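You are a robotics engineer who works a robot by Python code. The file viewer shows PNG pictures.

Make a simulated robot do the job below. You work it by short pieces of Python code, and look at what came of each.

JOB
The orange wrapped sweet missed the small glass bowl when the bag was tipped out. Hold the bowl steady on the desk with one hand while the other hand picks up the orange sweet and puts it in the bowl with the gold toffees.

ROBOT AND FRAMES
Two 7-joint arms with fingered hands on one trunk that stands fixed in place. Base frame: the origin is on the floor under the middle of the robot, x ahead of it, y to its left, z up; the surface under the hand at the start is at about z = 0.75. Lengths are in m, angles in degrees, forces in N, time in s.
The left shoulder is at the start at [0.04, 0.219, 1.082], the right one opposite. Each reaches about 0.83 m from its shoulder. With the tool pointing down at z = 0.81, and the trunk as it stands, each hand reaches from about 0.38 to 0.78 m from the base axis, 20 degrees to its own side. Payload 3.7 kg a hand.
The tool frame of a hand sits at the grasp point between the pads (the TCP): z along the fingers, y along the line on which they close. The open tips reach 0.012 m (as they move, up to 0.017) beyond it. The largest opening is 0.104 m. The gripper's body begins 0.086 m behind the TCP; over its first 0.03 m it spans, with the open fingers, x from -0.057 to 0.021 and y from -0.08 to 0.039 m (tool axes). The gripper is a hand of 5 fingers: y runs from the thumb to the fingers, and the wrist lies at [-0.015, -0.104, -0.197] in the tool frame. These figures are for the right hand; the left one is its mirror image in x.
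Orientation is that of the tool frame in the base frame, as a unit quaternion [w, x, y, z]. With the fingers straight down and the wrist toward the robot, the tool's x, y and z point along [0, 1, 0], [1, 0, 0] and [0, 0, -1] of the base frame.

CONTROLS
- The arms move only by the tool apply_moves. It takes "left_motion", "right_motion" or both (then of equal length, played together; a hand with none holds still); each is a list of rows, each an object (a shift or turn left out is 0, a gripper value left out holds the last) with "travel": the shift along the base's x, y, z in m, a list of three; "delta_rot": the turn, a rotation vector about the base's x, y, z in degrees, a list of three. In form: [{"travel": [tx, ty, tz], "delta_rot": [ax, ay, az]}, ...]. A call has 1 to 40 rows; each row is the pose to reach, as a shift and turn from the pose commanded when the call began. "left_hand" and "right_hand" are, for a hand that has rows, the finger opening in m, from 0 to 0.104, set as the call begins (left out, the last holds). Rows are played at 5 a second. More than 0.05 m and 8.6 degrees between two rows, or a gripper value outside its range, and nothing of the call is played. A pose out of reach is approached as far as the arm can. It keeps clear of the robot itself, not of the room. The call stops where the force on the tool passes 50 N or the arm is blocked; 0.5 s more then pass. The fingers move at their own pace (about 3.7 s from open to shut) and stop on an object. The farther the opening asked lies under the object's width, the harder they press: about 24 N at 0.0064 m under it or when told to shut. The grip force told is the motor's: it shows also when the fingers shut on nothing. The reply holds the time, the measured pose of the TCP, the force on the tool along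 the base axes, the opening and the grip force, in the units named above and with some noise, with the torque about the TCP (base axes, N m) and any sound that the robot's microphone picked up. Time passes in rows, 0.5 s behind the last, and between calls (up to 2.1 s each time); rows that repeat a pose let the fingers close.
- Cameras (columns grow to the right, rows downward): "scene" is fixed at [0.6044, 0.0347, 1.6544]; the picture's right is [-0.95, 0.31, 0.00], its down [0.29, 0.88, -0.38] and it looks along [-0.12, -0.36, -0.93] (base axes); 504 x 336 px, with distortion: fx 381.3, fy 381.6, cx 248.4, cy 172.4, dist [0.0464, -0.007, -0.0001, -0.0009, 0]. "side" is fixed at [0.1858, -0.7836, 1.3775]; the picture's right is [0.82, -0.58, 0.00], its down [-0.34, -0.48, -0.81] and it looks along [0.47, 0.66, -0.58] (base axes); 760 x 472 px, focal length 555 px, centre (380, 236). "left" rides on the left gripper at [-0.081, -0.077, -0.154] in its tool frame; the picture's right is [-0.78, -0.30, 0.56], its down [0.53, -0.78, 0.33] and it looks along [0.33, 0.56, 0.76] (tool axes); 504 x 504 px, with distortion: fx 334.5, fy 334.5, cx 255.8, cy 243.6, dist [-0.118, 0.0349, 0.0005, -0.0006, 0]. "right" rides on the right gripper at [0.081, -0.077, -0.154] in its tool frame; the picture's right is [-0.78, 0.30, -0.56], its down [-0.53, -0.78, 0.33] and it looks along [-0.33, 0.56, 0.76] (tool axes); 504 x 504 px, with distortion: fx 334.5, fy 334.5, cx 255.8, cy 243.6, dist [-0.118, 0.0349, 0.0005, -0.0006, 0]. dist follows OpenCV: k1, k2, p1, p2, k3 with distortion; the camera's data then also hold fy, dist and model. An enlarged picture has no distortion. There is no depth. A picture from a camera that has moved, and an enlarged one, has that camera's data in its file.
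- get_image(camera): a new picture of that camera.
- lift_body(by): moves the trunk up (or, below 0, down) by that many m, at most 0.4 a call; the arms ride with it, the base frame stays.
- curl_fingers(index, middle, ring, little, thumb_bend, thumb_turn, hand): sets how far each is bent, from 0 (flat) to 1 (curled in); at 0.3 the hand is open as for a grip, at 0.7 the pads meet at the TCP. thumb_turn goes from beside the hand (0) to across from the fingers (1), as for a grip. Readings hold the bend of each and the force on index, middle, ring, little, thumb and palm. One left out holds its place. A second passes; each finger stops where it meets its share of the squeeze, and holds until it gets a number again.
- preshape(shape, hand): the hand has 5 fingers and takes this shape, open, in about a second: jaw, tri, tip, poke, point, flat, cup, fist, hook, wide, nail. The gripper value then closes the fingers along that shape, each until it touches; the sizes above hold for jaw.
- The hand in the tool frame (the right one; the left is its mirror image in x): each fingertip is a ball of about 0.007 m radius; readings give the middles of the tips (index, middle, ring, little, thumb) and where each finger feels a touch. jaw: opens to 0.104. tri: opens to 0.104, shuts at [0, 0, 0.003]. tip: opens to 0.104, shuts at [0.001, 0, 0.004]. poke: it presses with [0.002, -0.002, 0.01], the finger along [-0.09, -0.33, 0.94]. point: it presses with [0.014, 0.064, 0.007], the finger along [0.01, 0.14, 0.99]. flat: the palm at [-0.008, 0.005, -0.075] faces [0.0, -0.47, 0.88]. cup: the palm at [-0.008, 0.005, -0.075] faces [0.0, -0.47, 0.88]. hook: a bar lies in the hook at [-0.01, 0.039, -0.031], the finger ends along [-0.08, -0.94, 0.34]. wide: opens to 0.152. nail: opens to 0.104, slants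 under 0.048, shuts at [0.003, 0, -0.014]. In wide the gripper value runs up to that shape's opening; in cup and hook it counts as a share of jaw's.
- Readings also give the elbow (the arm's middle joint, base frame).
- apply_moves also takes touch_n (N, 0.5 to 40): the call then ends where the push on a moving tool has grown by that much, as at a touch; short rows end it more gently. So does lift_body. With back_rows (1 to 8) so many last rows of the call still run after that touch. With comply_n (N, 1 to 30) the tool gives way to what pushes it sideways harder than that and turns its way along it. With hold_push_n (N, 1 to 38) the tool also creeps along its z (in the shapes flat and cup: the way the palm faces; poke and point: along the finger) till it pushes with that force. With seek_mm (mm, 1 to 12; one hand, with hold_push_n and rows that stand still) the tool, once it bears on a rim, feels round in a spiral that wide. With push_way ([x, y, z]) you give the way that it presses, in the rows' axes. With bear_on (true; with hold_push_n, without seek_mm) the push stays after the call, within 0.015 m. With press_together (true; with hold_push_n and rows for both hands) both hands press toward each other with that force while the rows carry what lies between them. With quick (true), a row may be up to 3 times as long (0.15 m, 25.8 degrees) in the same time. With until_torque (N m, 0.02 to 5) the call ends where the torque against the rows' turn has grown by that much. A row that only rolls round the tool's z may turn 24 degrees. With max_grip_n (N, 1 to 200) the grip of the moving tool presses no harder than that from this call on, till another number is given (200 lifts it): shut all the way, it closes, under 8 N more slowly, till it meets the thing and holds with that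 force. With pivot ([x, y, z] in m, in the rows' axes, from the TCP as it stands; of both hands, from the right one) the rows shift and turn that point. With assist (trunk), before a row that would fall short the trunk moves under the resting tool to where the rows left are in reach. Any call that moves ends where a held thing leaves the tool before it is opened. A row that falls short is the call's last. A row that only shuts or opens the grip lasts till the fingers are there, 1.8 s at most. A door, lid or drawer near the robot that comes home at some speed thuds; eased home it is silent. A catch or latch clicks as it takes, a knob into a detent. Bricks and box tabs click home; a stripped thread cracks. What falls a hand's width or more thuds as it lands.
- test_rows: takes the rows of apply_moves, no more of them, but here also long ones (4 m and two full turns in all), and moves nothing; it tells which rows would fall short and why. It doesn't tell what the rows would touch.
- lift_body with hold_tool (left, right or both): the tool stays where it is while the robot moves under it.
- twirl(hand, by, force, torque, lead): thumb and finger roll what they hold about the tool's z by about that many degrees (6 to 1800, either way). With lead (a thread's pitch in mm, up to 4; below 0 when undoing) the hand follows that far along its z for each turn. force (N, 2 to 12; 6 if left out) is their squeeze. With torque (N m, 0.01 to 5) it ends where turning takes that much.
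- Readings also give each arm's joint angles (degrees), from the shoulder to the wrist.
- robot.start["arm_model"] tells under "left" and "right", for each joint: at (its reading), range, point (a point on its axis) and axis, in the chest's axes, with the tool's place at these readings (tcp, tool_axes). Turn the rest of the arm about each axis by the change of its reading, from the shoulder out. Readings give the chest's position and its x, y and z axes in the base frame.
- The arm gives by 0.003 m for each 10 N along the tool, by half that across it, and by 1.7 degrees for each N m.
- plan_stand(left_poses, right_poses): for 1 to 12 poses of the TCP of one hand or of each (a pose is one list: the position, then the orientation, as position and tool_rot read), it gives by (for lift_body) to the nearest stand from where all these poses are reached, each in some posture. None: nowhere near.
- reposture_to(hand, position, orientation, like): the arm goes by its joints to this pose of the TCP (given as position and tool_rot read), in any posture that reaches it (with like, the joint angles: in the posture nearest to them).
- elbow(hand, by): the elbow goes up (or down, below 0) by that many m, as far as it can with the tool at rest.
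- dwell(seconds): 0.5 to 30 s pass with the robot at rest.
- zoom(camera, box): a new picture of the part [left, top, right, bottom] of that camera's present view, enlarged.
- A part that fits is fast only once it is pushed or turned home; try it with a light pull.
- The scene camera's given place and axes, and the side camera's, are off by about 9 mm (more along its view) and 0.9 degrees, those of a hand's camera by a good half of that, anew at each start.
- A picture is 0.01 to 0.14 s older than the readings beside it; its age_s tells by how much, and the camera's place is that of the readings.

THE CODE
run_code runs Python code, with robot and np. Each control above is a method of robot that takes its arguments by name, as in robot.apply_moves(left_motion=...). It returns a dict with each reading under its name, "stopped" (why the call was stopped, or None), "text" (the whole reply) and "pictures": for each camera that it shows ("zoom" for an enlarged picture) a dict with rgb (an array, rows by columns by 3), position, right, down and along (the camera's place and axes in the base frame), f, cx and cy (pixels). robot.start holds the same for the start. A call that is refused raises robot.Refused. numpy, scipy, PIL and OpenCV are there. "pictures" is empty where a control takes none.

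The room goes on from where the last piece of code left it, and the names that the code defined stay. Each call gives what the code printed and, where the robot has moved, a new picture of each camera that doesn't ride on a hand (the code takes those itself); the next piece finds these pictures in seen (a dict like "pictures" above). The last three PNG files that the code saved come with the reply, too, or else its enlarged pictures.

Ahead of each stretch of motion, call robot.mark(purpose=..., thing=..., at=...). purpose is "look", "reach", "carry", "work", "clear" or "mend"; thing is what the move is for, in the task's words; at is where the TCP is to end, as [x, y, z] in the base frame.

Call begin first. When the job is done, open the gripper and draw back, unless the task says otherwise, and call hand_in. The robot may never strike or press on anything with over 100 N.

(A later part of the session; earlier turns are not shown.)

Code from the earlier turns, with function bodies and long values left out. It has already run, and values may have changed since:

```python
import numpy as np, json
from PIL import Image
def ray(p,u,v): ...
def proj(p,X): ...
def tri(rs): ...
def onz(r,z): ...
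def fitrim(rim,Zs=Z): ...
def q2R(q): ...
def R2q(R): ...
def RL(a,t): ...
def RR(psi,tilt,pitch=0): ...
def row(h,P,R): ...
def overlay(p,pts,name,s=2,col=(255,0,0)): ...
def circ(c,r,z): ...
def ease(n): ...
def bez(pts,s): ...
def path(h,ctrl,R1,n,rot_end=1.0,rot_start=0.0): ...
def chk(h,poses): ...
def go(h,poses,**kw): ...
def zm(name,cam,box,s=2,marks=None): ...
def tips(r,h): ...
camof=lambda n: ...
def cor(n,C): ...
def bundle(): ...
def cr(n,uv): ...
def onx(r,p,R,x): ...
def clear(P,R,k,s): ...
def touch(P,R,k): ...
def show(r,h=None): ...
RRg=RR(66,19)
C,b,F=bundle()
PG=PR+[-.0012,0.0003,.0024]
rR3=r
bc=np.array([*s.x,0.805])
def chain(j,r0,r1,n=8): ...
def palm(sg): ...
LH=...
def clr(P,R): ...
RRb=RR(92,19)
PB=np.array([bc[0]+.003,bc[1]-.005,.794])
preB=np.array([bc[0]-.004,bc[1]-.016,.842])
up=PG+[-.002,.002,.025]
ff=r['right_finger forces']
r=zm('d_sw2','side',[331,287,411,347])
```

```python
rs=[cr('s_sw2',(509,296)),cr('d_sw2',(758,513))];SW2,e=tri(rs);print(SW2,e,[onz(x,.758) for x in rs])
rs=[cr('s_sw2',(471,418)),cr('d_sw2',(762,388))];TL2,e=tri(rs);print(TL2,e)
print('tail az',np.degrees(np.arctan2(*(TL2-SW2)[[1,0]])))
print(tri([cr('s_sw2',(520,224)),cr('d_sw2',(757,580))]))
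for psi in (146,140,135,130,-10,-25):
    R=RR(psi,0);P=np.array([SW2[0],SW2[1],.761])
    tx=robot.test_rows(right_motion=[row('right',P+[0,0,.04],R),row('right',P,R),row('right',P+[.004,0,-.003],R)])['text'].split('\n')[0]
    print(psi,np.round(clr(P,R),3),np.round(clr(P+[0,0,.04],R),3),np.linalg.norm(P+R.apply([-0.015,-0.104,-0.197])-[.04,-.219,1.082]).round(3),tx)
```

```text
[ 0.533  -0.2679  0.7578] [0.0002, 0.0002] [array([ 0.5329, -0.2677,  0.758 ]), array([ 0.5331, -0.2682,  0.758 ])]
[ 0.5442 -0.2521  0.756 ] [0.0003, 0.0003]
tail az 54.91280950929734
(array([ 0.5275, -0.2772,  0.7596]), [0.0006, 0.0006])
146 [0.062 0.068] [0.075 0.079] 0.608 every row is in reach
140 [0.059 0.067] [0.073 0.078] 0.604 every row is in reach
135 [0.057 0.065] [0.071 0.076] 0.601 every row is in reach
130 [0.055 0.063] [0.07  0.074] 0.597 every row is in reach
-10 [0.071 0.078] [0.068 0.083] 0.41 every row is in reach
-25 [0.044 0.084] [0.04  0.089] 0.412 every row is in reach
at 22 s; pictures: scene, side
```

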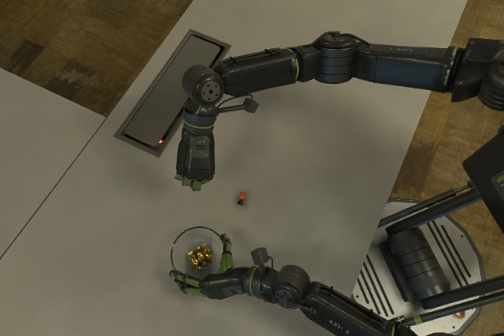

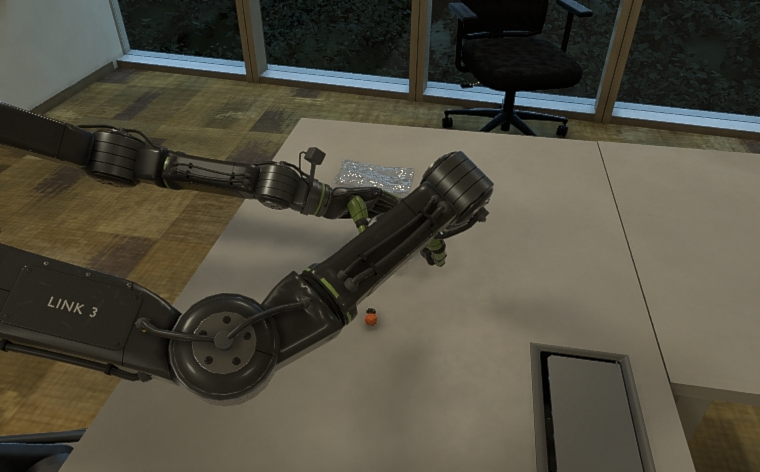

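```python
R2=RR(140,0);P2g=np.array([SW2[0],SW2[1],.7615]);pre2=P2g+[0,0,.035]
poses=path('right',[pre2+[0.01,-.005,.05],pre2],R2,13,rot_end=.95)
print(chk('right',poses),np.array([clr(*p) for p in poses]).min(0))
t=robot.test_rows(right_motion=[row('right',*p) for p in poses]);print(t['text'])
if 'every row' in t['text']:
    robot.mark(purpose='mend',thing='orange wrapped sweet',at=P2g.tolist())
    r=go('right',poses,right_hand=0.038);rR5=r;show(r)
    zm('r_q','right',[130,210,330,410]);zm('s_sw3','scene',[212,178,272,218]);zm('d_sw3','side',[311,267,431,347])
```

```text
(np.float64(0.015663333337774196), np.float64(8.006381905741165)) [0.0702 0.0758]
every row is in reach
right fingertips at the last pose, as now bent (base frame): [[0.525, -0.274, 0.793], [0.537, -0.26, 0.793], [0.554, -0.253, 0.855], [0.562, -0.246, 0.861], [0.537, -0.272, 0.794]]
stopped: None
clock: 24.9
left_position: [0.6684, -0.1533, 0.7976]
left_tool_rot: [0.409, 0.498, 0.708, -0.288]
left_ft_force: [-0.4, -0.5, 2.7]
left_torque: [0.02, -0.05, -0.02]
left_opening: 0.1144
left_grasp_force: 4.6
left_shape: wide
left_bend: [0.25, 0.29, 0.32, 0.33, 0.11, 0.97]
left_finger forces: [4.8, 0.9, 0.1, 0.0, 5.9, 0.1]
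left_fingertips: [[-0.0066, 0.0666, -0.001], [0.0109, 0.0603, 0.0015], [0.0264, 0.0572, 0.0004], [0.0435, 0.055, -0.0195], [-0.0001, -0.065, -0.0019]]
left_touch: [[-0.0059, 0.0611, -0.006], [0.0092, 0.0553, 0.0031], -, -, [-0.0008, -0.0586, -0.0149]]
left_joint angles: [54.6, -2.3, -63.4, 54.1, 7.0, -28.6, 114.1]
left_elbow: [0.3036, 0.1888, 0.9084]
right_position: [0.5333, -0.268, 0.796]
right_tool_rot: [0.001, -0.423, 0.906, 0.0]
right_ft_force: [-0.4, 0.2, 0.2]
right_torque: [-0.01, -0.01, -0.02]
right_opening: 0.0369
right_grasp_force: 0.1
right_shape: tri
right_bend: [0.55, 0.55, 0.95, 0.96, 0.56, 1.0]
right_finger forces: [0.0, 0.0, 0.0, 0.0, 0.1, 0.1]
right_fingertips: [[0.0088, 0.0264, 0.0037], [-0.0077, 0.0258, 0.0027], [-0.0249, -0.0073, -0.0551], [-0.0367, -0.008, -0.0621], [0.0001, -0.027, 0.0032]]
right_joint angles: [72.8, 24.0, -57.6, 34.0, 88.7, -115.1, -128.3]
right_elbow: [0.3233, -0.3335, 1.005]
right joints allow a turn about the tool's z of: [280.0, -40.0]
at 25 s; pictures: scene, side, r_q.png, s_sw3.png, d_sw3.png
```

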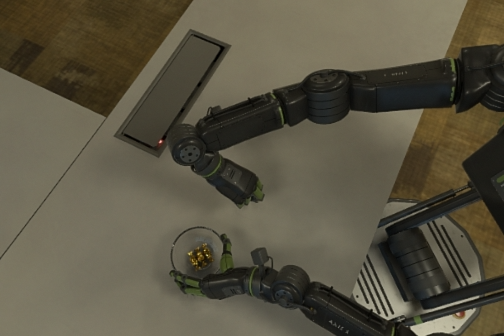

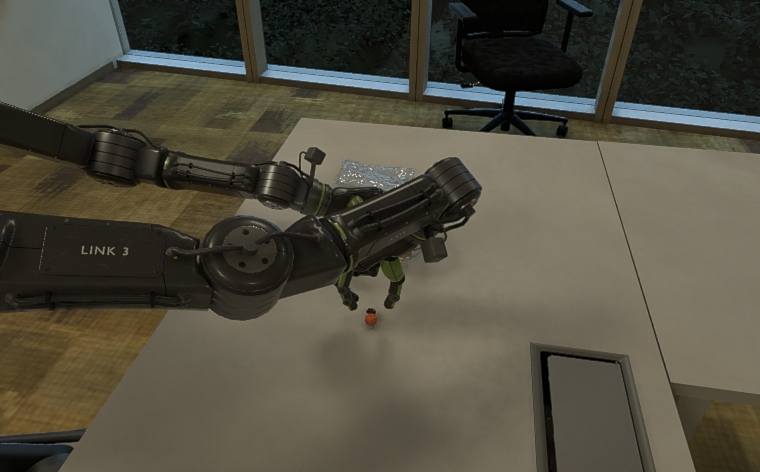

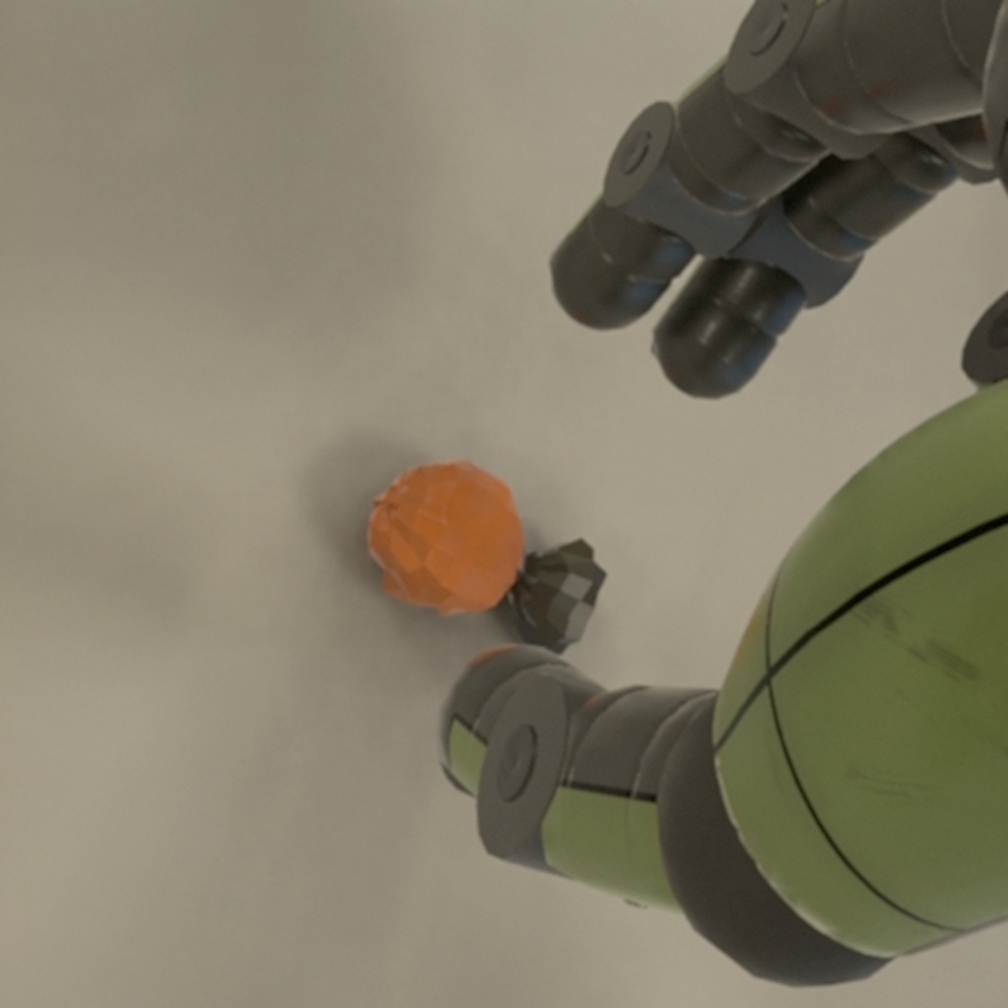

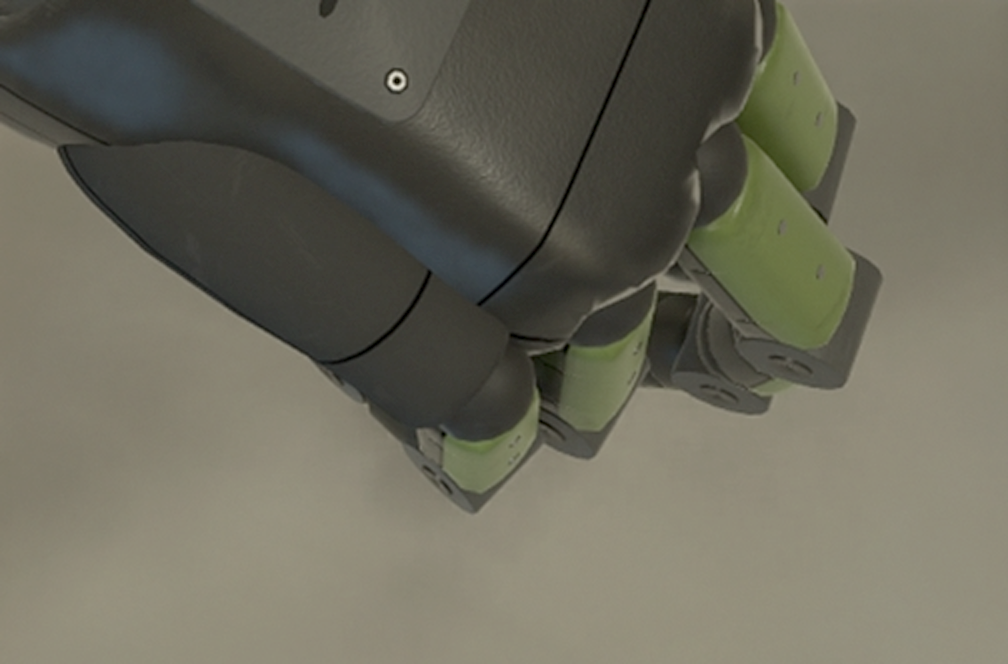

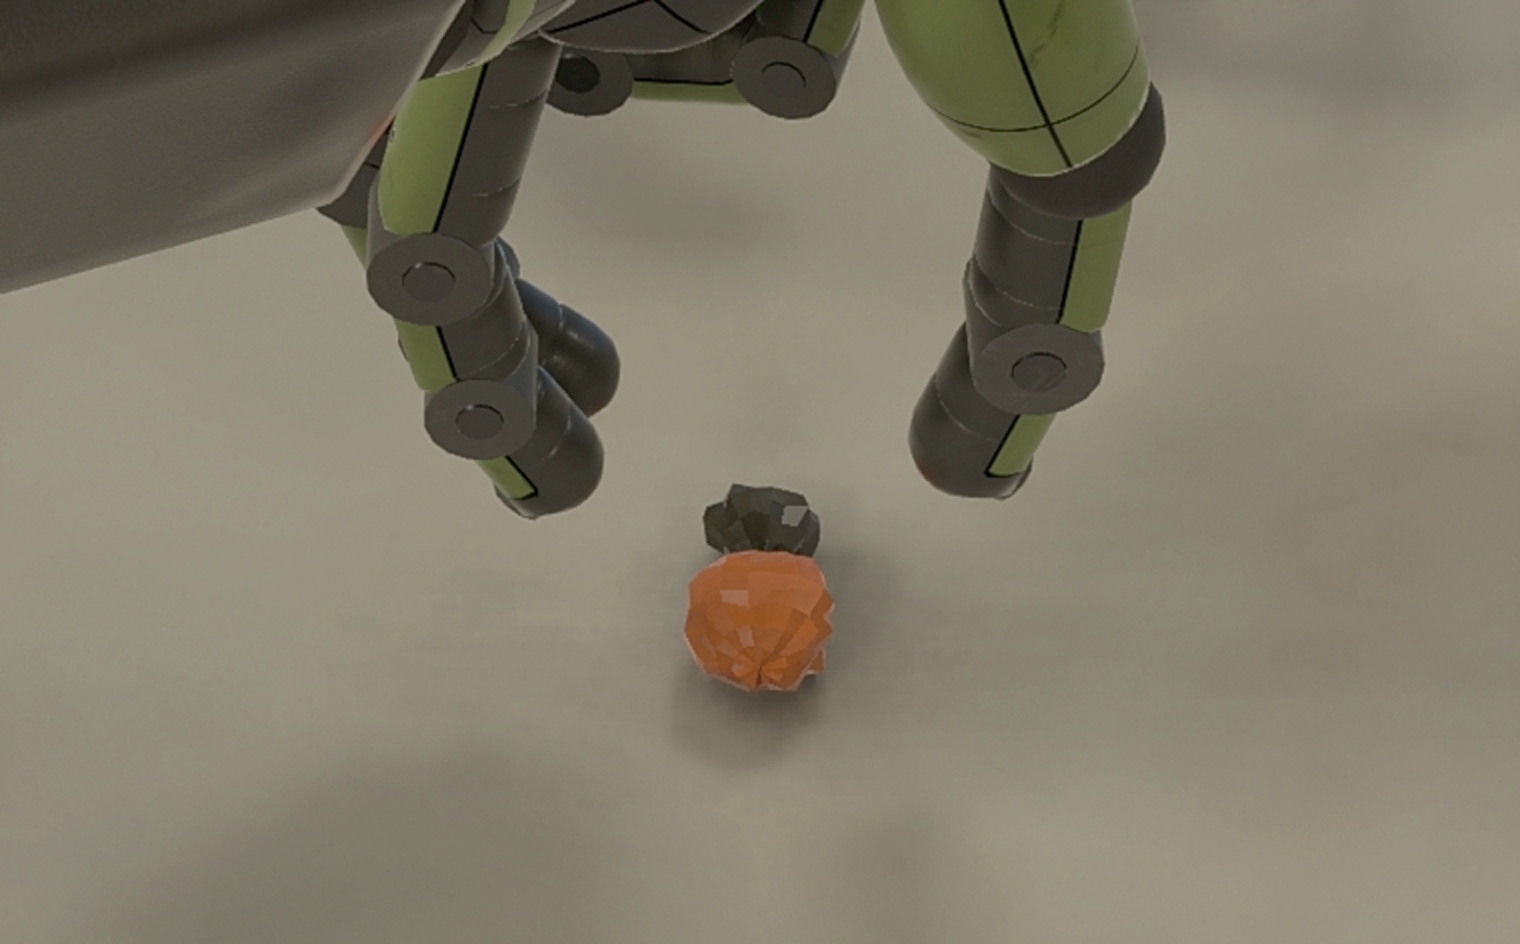

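```python
X,e=tri([cr('r_q',(446,537)),cr('d_sw3',(759,621)),cr('s_sw2',(509,296))]);print(X,e)
T5=tips(rR5,'right');print(proj(cor('d_sw3',C),T5[[0,1,4]])*2)
R2=RR(139,0);P2g=np.array([X[0],X[1],.7603])
poses=path('right',[P2g],R2,7)
t=robot.test_rows(right_motion=[row('right',*p) for p in poses]);print(t['text'])
if 'every row' in t['text']:
    robot.mark(purpose='mend',thing='orange wrapped sweet',at=P2g.tolist())
    r=go('right',poses);rR6=r;show(r,'right');print(tips(r,'right'))
    zm('r_q2','right',[160,210,360,410]);zm('d_q2','side',[326,282,416,342])
```

```text
[ 0.5326 -0.2687  0.7571] [0.0015, 0.0011, 0.0006]
[[545.4324 463.1588]
 [566.0034 369.6038]
 [967.163  440.0555]]
every row is in reach
right fingertips at the last pose, as now bent (base frame): [[0.507, -0.259, 0.756], [0.518, -0.246, 0.756], [0.554, -0.255, 0.815], [0.562, -0.246, 0.822], [0.553, -0.287, 0.757]]
stopped: None
clock: 26.8
right_position: [0.5326, -0.2682, 0.7624]
right_tool_rot: [0.002, -0.414, 0.91, 0.001]
right_ft_force: [-0.4, -0.6, 4.7]
right_torque: [-0.15, -0.13, 0.01]
right_opening: 0.037
right_grasp_force: 0.1
right_shape: tri
right_bend: [0.55, 0.55, 0.95, 0.96, 0.56, 1.0]
right_finger forces: [0.1, 0.1, 0.1, 0.1, 4.8, 0.0]
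right_fingertips: [[0.0088, 0.0264, 0.0037], [-0.0077, 0.0258, 0.0027], [-0.0249, -0.0073, -0.0551], [-0.0367, -0.008, -0.0621], [0.0008, -0.0277, 0.0027]]
right_touch: [-, -, -, -, [0.0043, -0.0298, 0.0115]]
right_joint angles: [70.9, 21.9, -57.9, 28.5, 86.9, -111.6, -132.2]
right_elbow: [0.3266, -0.3227, 0.9954]
right joints allow a turn about the tool's z of: [290.0, -40.0]
[[ 0.5069 -0.2575  0.7587]
 [ 0.5182 -0.2454  0.7597]
 [ 0.5543 -0.2544  0.8176]
 [ 0.5626 -0.246   0.8247]
 [ 0.553  -0.287   0.7597]]
at 27 s; pictures: scene, side, r_q2.png, d_q2.png
```

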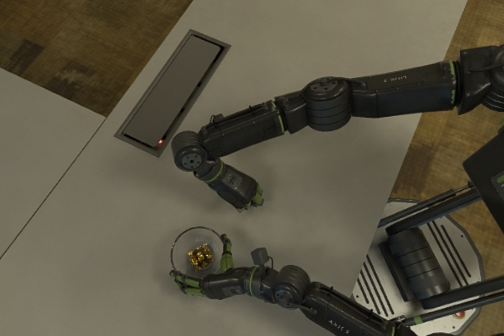

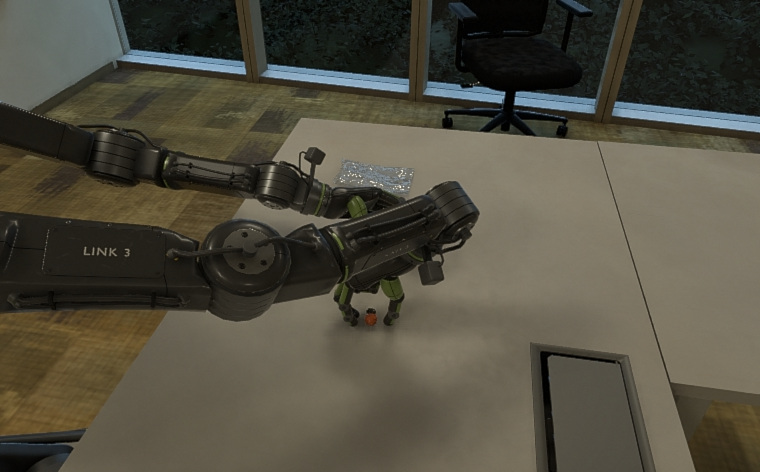

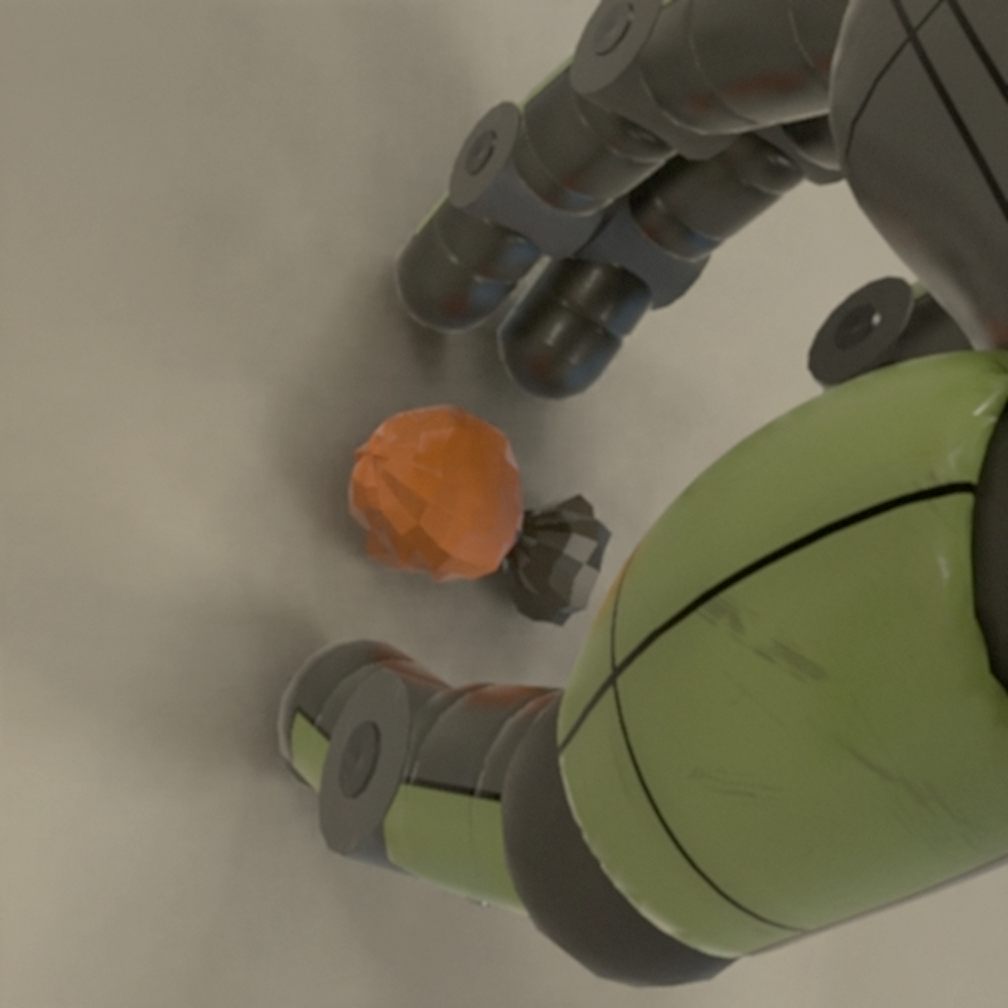

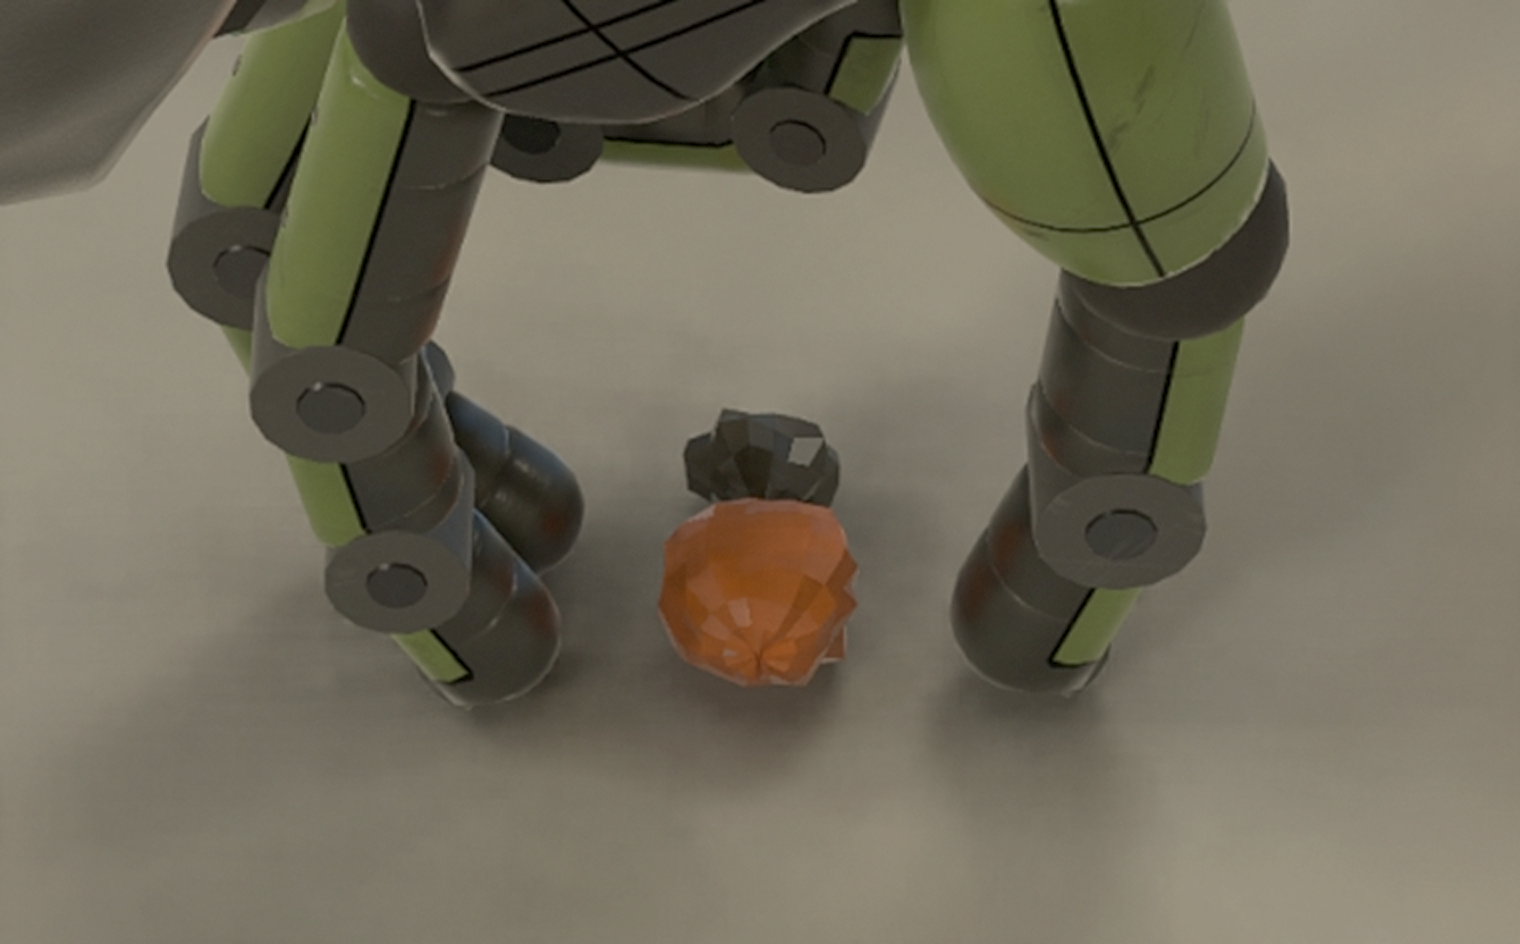

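```python
R2c=RR(139,0,-2);P2c=P2g+[0,0,.0012]
print(P2c+R2c.apply(np.array(rR6['right_fingertips'])))
r=go('right',[(P2c,R2c)]*8,right_hand=0.0,max_grip_n=3.5);rR7=r;show(r,'right');print(tips(r,'right'))
zm('r_q3','right',[160,210,360,410]);zm('d_q3','side',[326,282,416,342])
```

```text
[[ 0.507  -0.2581  0.7569]
 [ 0.5182 -0.246   0.7579]
 [ 0.553  -0.2534  0.8168]
 [ 0.5611 -0.2448  0.8238]
 [ 0.553  -0.2875  0.7598]]
stopped: None
clock: 28.7
right_position: [0.5319, -0.2683, 0.7627]
right_tool_rot: [0.008, -0.415, 0.91, -0.014]
right_ft_force: [-0.7, 1.1, 2.5]
right_mean force: [-0.56, 0.47, 2.36]
right_torque: [0.06, 0.02, 0.04]
right_opening: 0.0133
right_grasp_force: 3.9
right_shape: tri
right_bend: [0.64, 0.64, 0.98, 1.0, 0.66, 1.0]
right_finger forces: [1.6, 5.2, 0.0, 0.0, 4.1, 0.0]
right_fingertips: [[0.0095, 0.0151, 0.004], [-0.0081, 0.0141, 0.0043], [-0.0248, -0.0075, -0.0608], [-0.0362, -0.0064, -0.0662], [0.0009, -0.0142, 0.0034]]
right_touch: [[0.0049, 0.0106, 0.004], [-0.0086, 0.0103, 0.0082], -, -, [0.0012, -0.0078, 0.0033]]
right_joint angles: [69.4, 24.2, -57.5, 35.0, 86.9, -110.7, -128.7]
right_elbow: [0.3217, -0.3341, 0.9892]
right joints allow a turn about the tool's z of: [280.0, -50.0]
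[[ 0.5144 -0.2657  0.7582]
 [ 0.5267 -0.253   0.758 ]
 [ 0.5522 -0.2533  0.8238]
 [ 0.5587 -0.2439  0.8292]
 [ 0.5421 -0.2783  0.7598]]
at 29 s; pictures: scene, side, r_q3.png, d_q3.png
```

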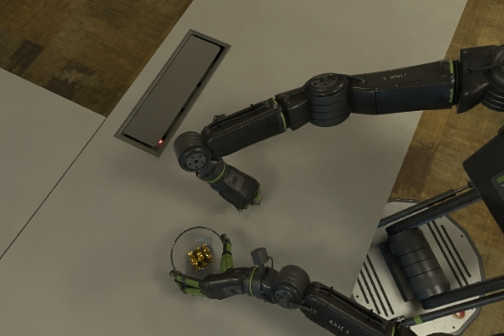

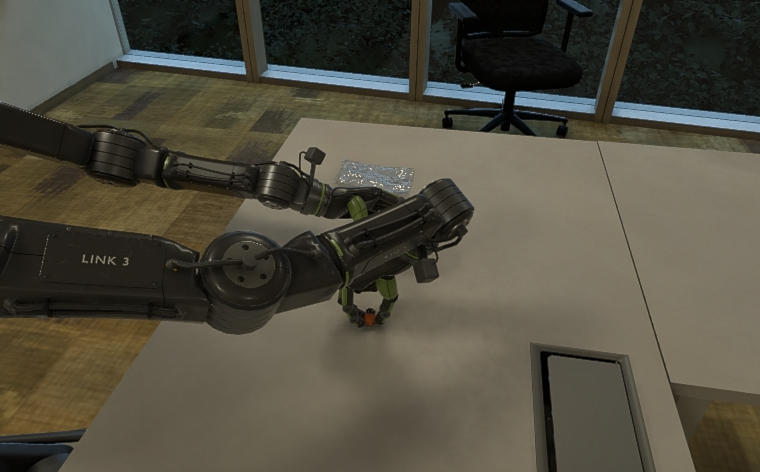

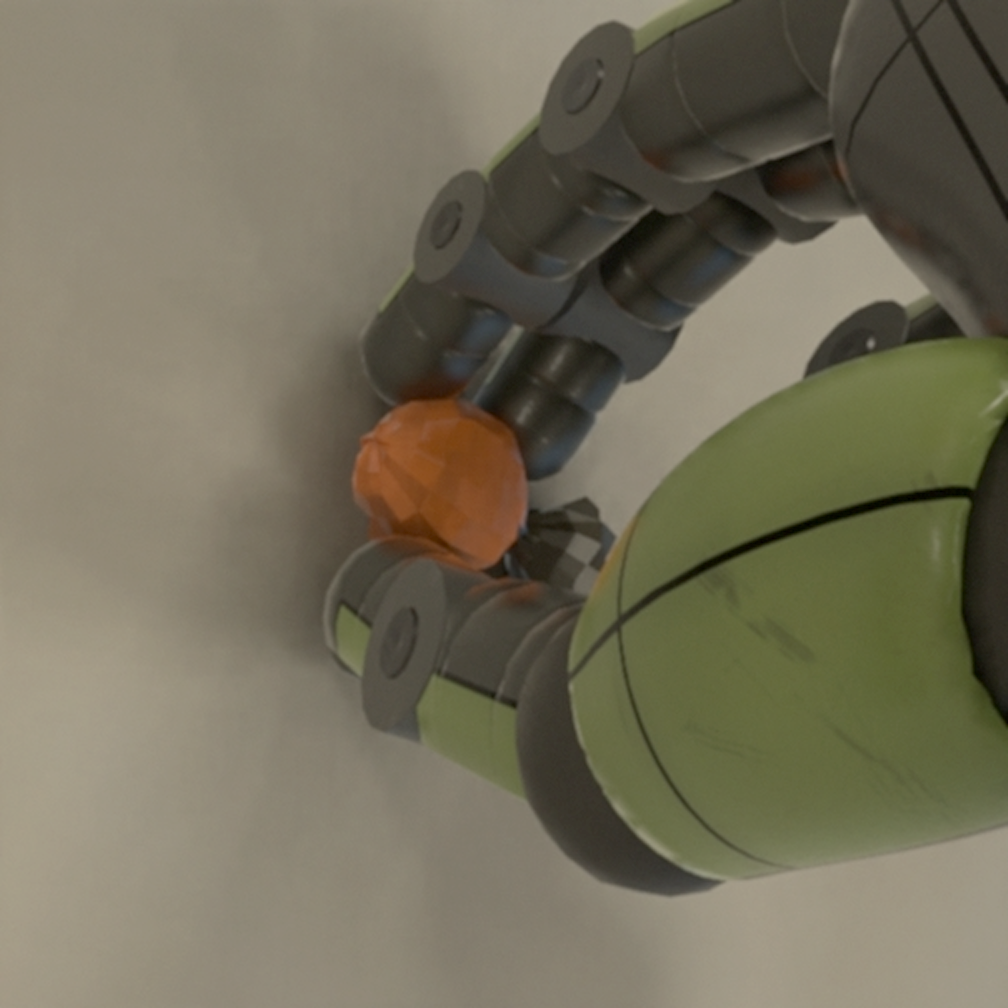

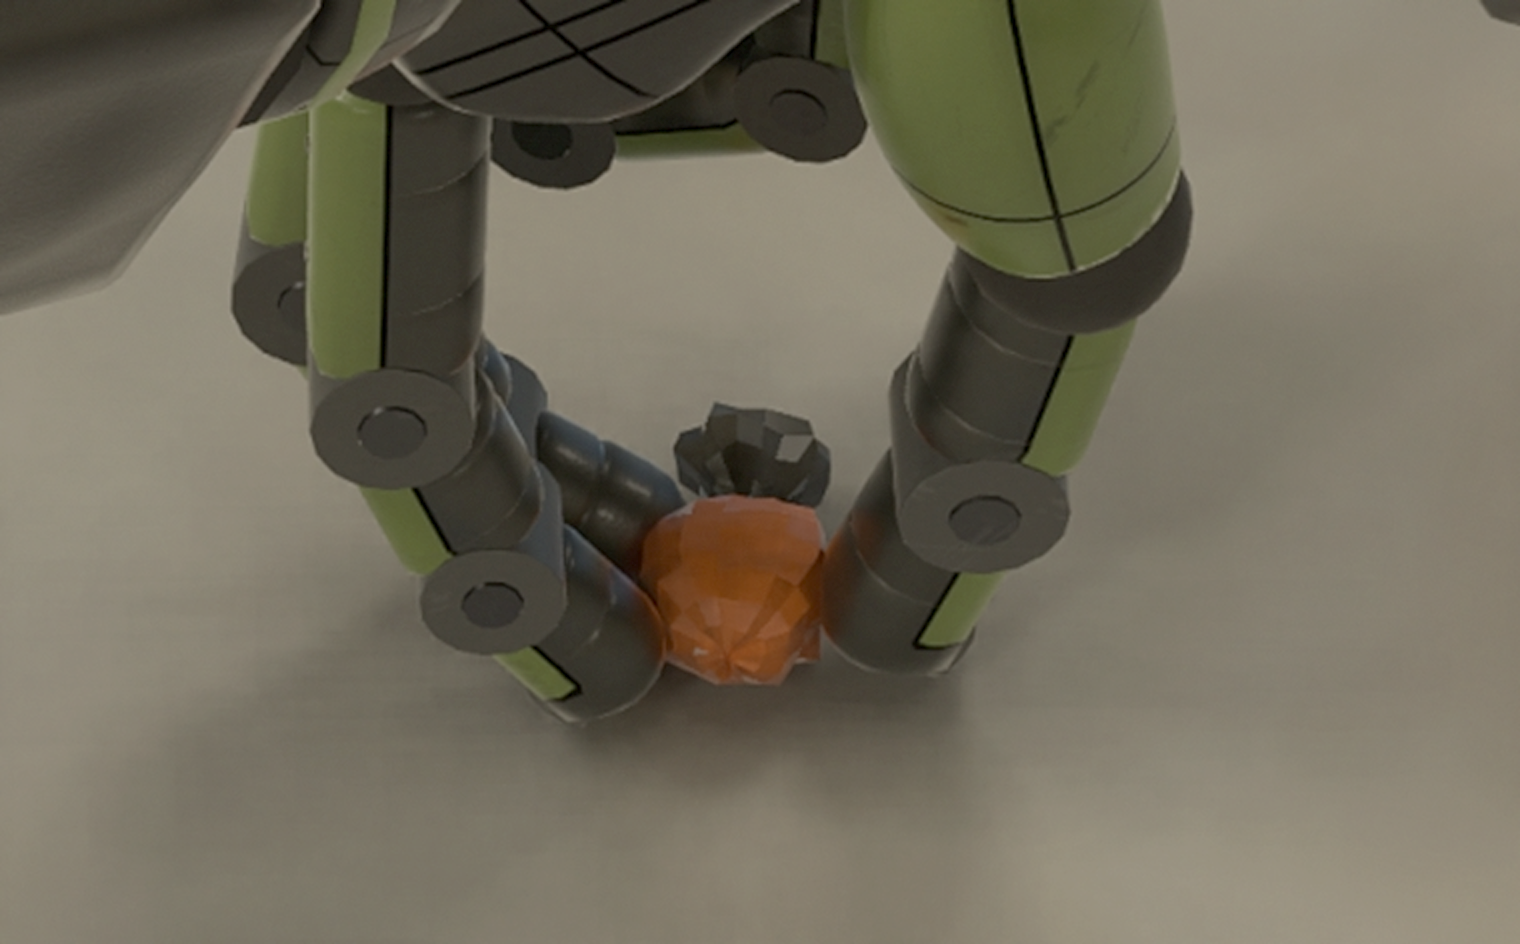

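```python
robot.mark(purpose='carry',thing='orange wrapped sweet',at=PB.tolist())
up=P2c+[0,0,.028]
r=go('right',path('right',[up],RR(135,0,-2),5,rot_start=.3));rR8=r;show(r)
zm('r_q4','right',[160,210,360,410]);zm('d_q4','side',[326,270,416,330])
```

```text
stopped: None
clock: 30.2
left_position: [0.6685, -0.1533, 0.7976]
left_tool_rot: [0.409, 0.498, 0.709, -0.288]
left_ft_force: [-0.7, 0.2, 2.5]
left_torque: [0.04, -0.06, 0.0]
left_opening: 0.1144
left_grasp_force: 4.9
left_shape: wide
left_bend: [0.25, 0.29, 0.32, 0.33, 0.11, 0.97]
left_finger forces: [4.7, 0.7, 0.0, 0.1, 6.1, 0.0]
left_fingertips: [[-0.0066, 0.0666, -0.001], [0.0109, 0.0603, 0.0015], [0.0264, 0.0572, 0.0004], [0.0435, 0.055, -0.0195], [-0.0001, -0.065, -0.0019]]
left_touch: [[-0.0069, 0.0616, -0.0062], [0.0091, 0.0545, 0.0028], -, -, [-0.0013, -0.0577, -0.0158]]
left_joint angles: [54.7, -2.2, -63.4, 54.3, 7.2, -28.8, 114.0]
left_elbow: [0.3054, 0.1872, 0.9085]
right_position: [0.5314, -0.2677, 0.7911]
right_tool_rot: [0.005, -0.382, 0.924, -0.014]
right_ft_force: [-0.1, 0.1, -0.9]
right_torque: [-0.01, -0.02, 0.0]
right_opening: 0.0118
right_grasp_force: 3.2
right_shape: tri
right_bend: [0.64, 0.65, 0.99, 1.0, 0.66, 1.0]
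right_finger forces: [1.3, 2.4, 0.1, 0.0, 3.8, 0.0]
right_fingertips: [[0.0095, 0.0151, 0.004], [-0.0091, 0.0139, 0.0036], [-0.0256, -0.0058, -0.062], [-0.0356, -0.0075, -0.0665], [0.0017, -0.014, 0.0028]]
right_touch: [[0.0056, 0.0113, 0.0042], [-0.0047, 0.0098, 0.0041], -, -, [0.0001, -0.0074, 0.0028]]
right_joint angles: [71.0, 27.2, -58.3, 40.1, 91.5, -111.1, -121.1]
right_elbow: [0.3184, -0.3495, 0.9971]
right joints allow a turn about the tool's z of: [270.0, -50.0]
at 30 s; pictures: scene, side, r_q4.png, d_q4.png
```

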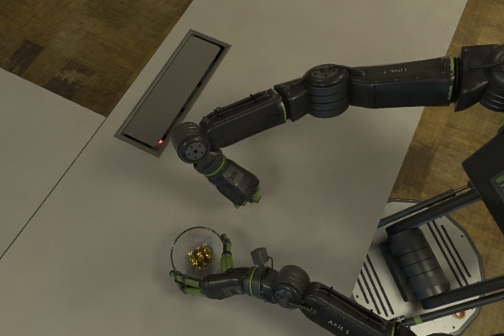

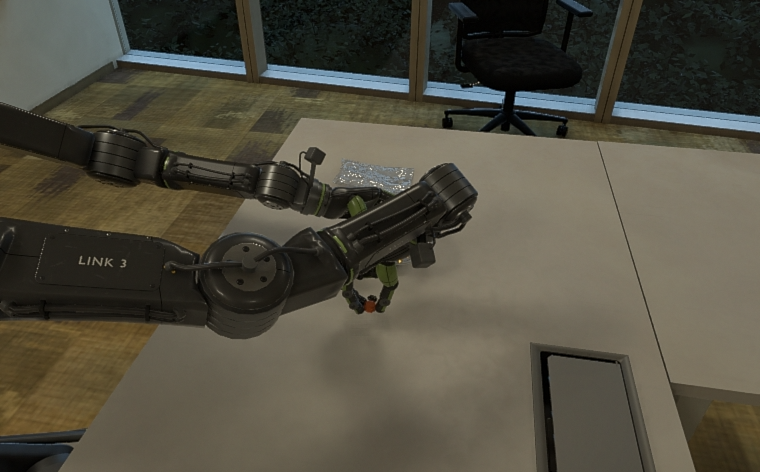

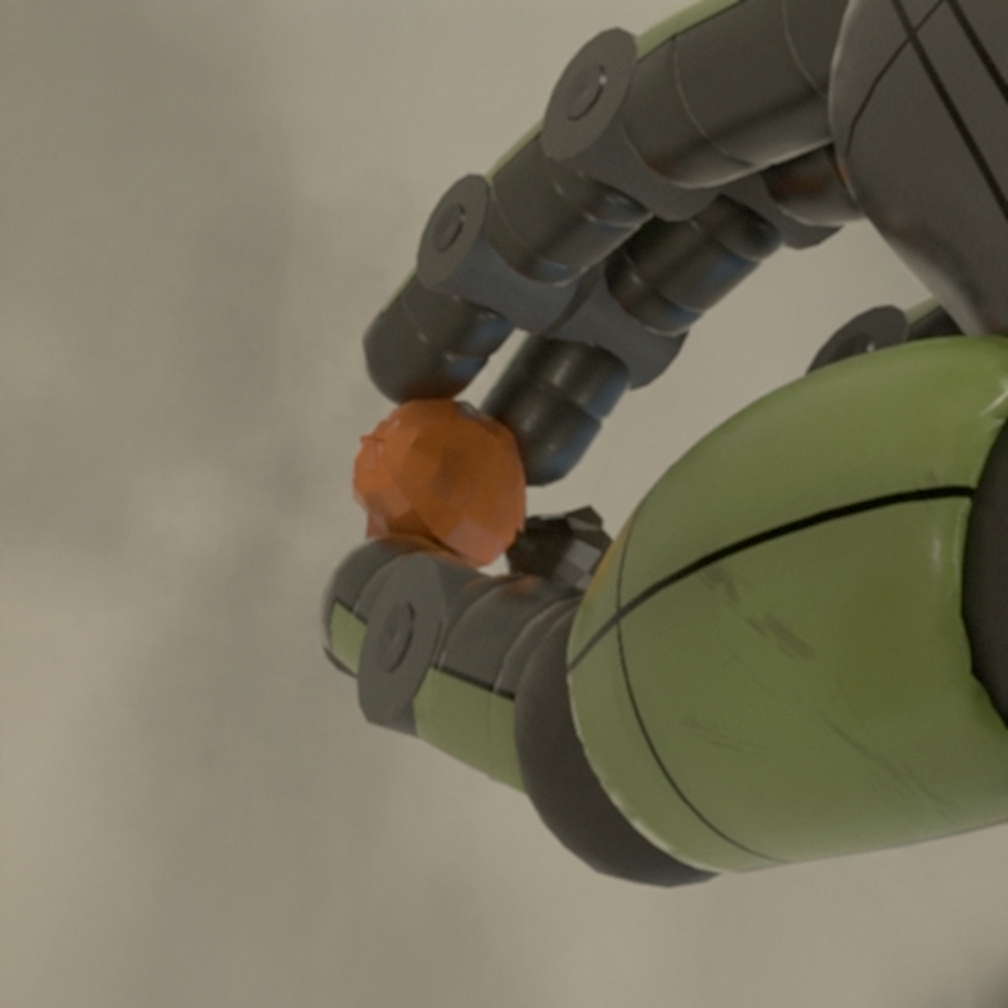

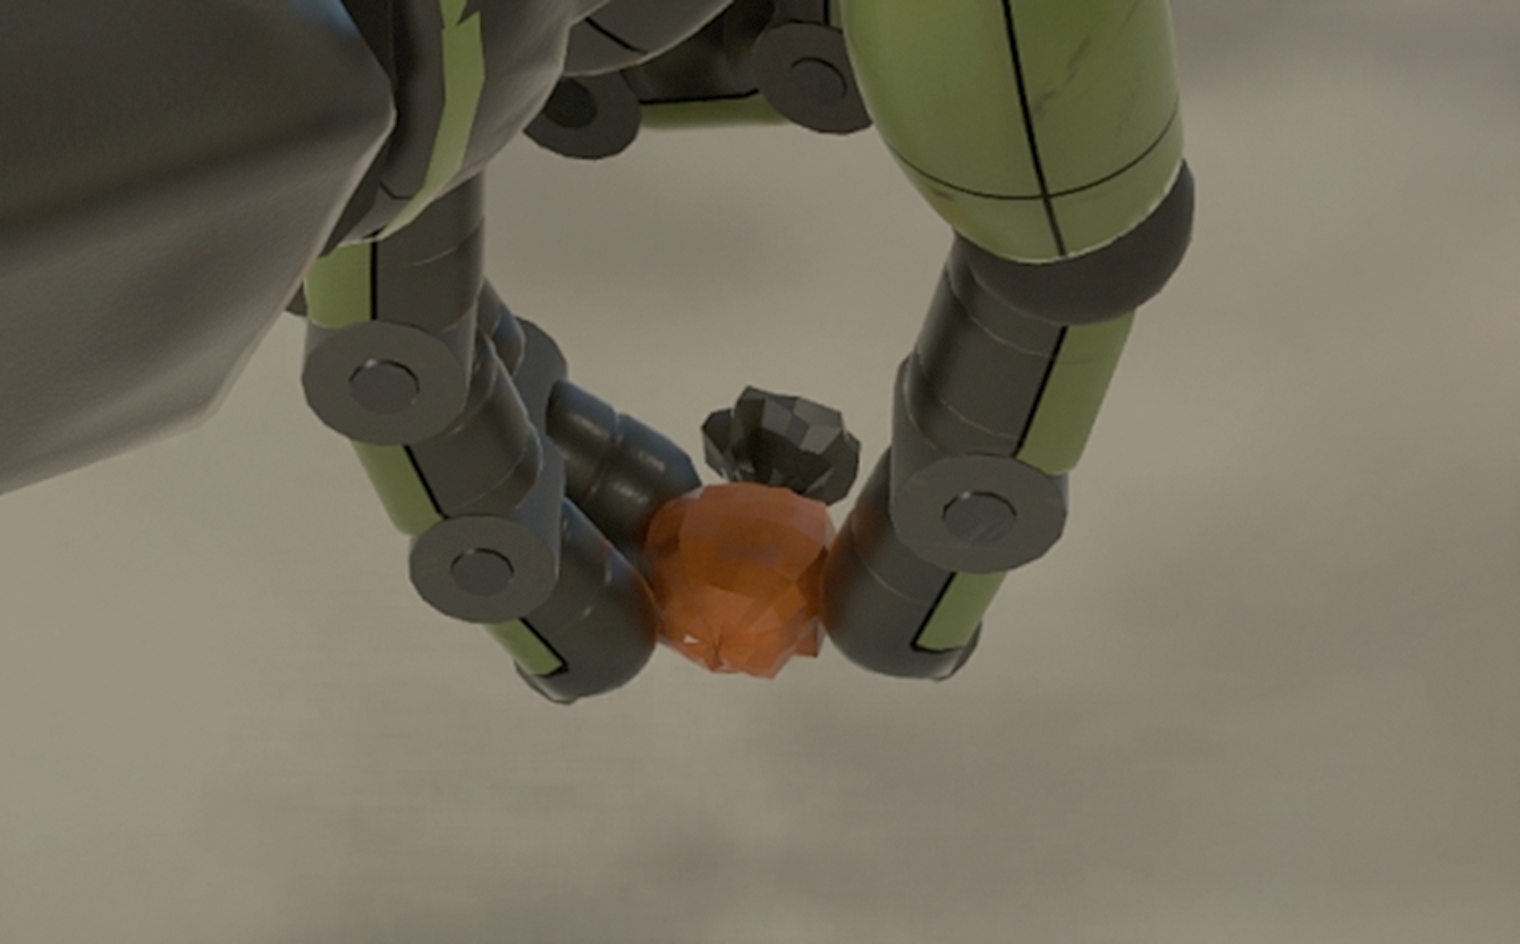

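```python
dL=np.array(rR8['left_position'])-np.array(rR3['left_position']);LH[:,:3]+=dL;bc[:2]+=dL[:2];bc[2]=.806
PB=np.array([bc[0]+.002,bc[1]-.005,.794]);preB=np.array([bc[0]-.004,bc[1]-.014,.838])
poses=path('right',[up+[0.01,.0,.07],preB+[-.03,-.055,.04],preB],RRb,14,rot_end=.85)
cl=np.array([clr(*p) for p in poses]);print(chk('right',poses),cl.min(0),PB)
t=robot.test_rows(right_motion=[row('right',*p) for p in poses]+[row('right',PB,RRb)]);print(t['text'])
if 'every row' in t['text'] and cl.min()>.012:
    robot.mark(purpose='carry',thing='orange wrapped sweet',at=PB.tolist())
    r=go('right',poses);rR9=r;show(r)
    zm('r_c','right',[100,150,400,450]);zm('l_c','left',[130,150,450,500]);zm('s_c','scene',[140,205,270,305])
```

```text
(np.float64(0.023535550618654713), np.float64(6.094873572055321)) [0.0212 0.0234] [ 0.6717 -0.1579  0.794 ]
every row is in reach
right fingertips at the last pose, as now bent (base frame): [[0.664, -0.144, 0.787], [0.681, -0.144, 0.793], [0.675, -0.164, 0.861], [0.684, -0.165, 0.869], [0.672, -0.172, 0.791]]
stopped: None
clock: 33.3
left_position: [0.6685, -0.1533, 0.7976]
left_tool_rot: [0.409, 0.498, 0.709, -0.288]
left_ft_force: [0.0, 0.1, 1.9]
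left_torque: [0.07, -0.03, 0.0]
left_opening: 0.1144
left_grasp_force: 5.2
left_shape: wide
left_bend: [0.25, 0.29, 0.32, 0.33, 0.11, 0.97]
left_finger forces: [4.7, 1.0, 0.1, 0.0, 5.9, 0.0]
left_fingertips: [[-0.0066, 0.0666, -0.001], [0.0109, 0.0603, 0.0015], [0.0264, 0.0572, 0.0004], [0.0435, 0.055, -0.0195], [-0.0001, -0.065, -0.0019]]
left_touch: [[-0.0071, 0.0612, -0.0059], [0.0092, 0.0553, 0.0031], -, -, [-0.001, -0.0585, -0.0148]]
left_joint angles: [54.6, -2.2, -63.4, 54.3, 7.2, -28.8, 114.0]
left_elbow: [0.3054, 0.1872, 0.9085]
right_position: [0.6666, -0.1678, 0.8396]
right_tool_rot: [0.165, -0.018, 0.986, 0.005]
right_ft_force: [-0.3, -0.4, -0.6]
right_torque: [0.01, 0.0, -0.01]
right_opening: 0.0126
right_grasp_force: 4.0
right_shape: tri
right_bend: [0.64, 0.65, 0.99, 1.0, 0.66, 1.0]
right_finger forces: [1.4, 2.6, 0.0, 0.0, 3.9, 0.0]
right_fingertips: [[0.0079, 0.0152, 0.0045], [-0.0091, 0.0139, 0.0036], [-0.0256, -0.0058, -0.062], [-0.0356, -0.0075, -0.0665], [-0.0001, -0.014, 0.0031]]
right_touch: [[0.0035, 0.0118, 0.0043], [-0.0065, 0.0102, 0.004], -, -, [-0.0001, -0.0082, 0.0033]]
right_joint angles: [71.3, 21.0, -47.4, 43.1, 86.1, -76.5, -87.7]
right_elbow: [0.3299, -0.3182, 0.9974]
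right joints allow a turn about the tool's z of: [200.0, -10.0]
at 33 s; pictures: scene, side, r_c.png, l_c.png, s_c.png
```

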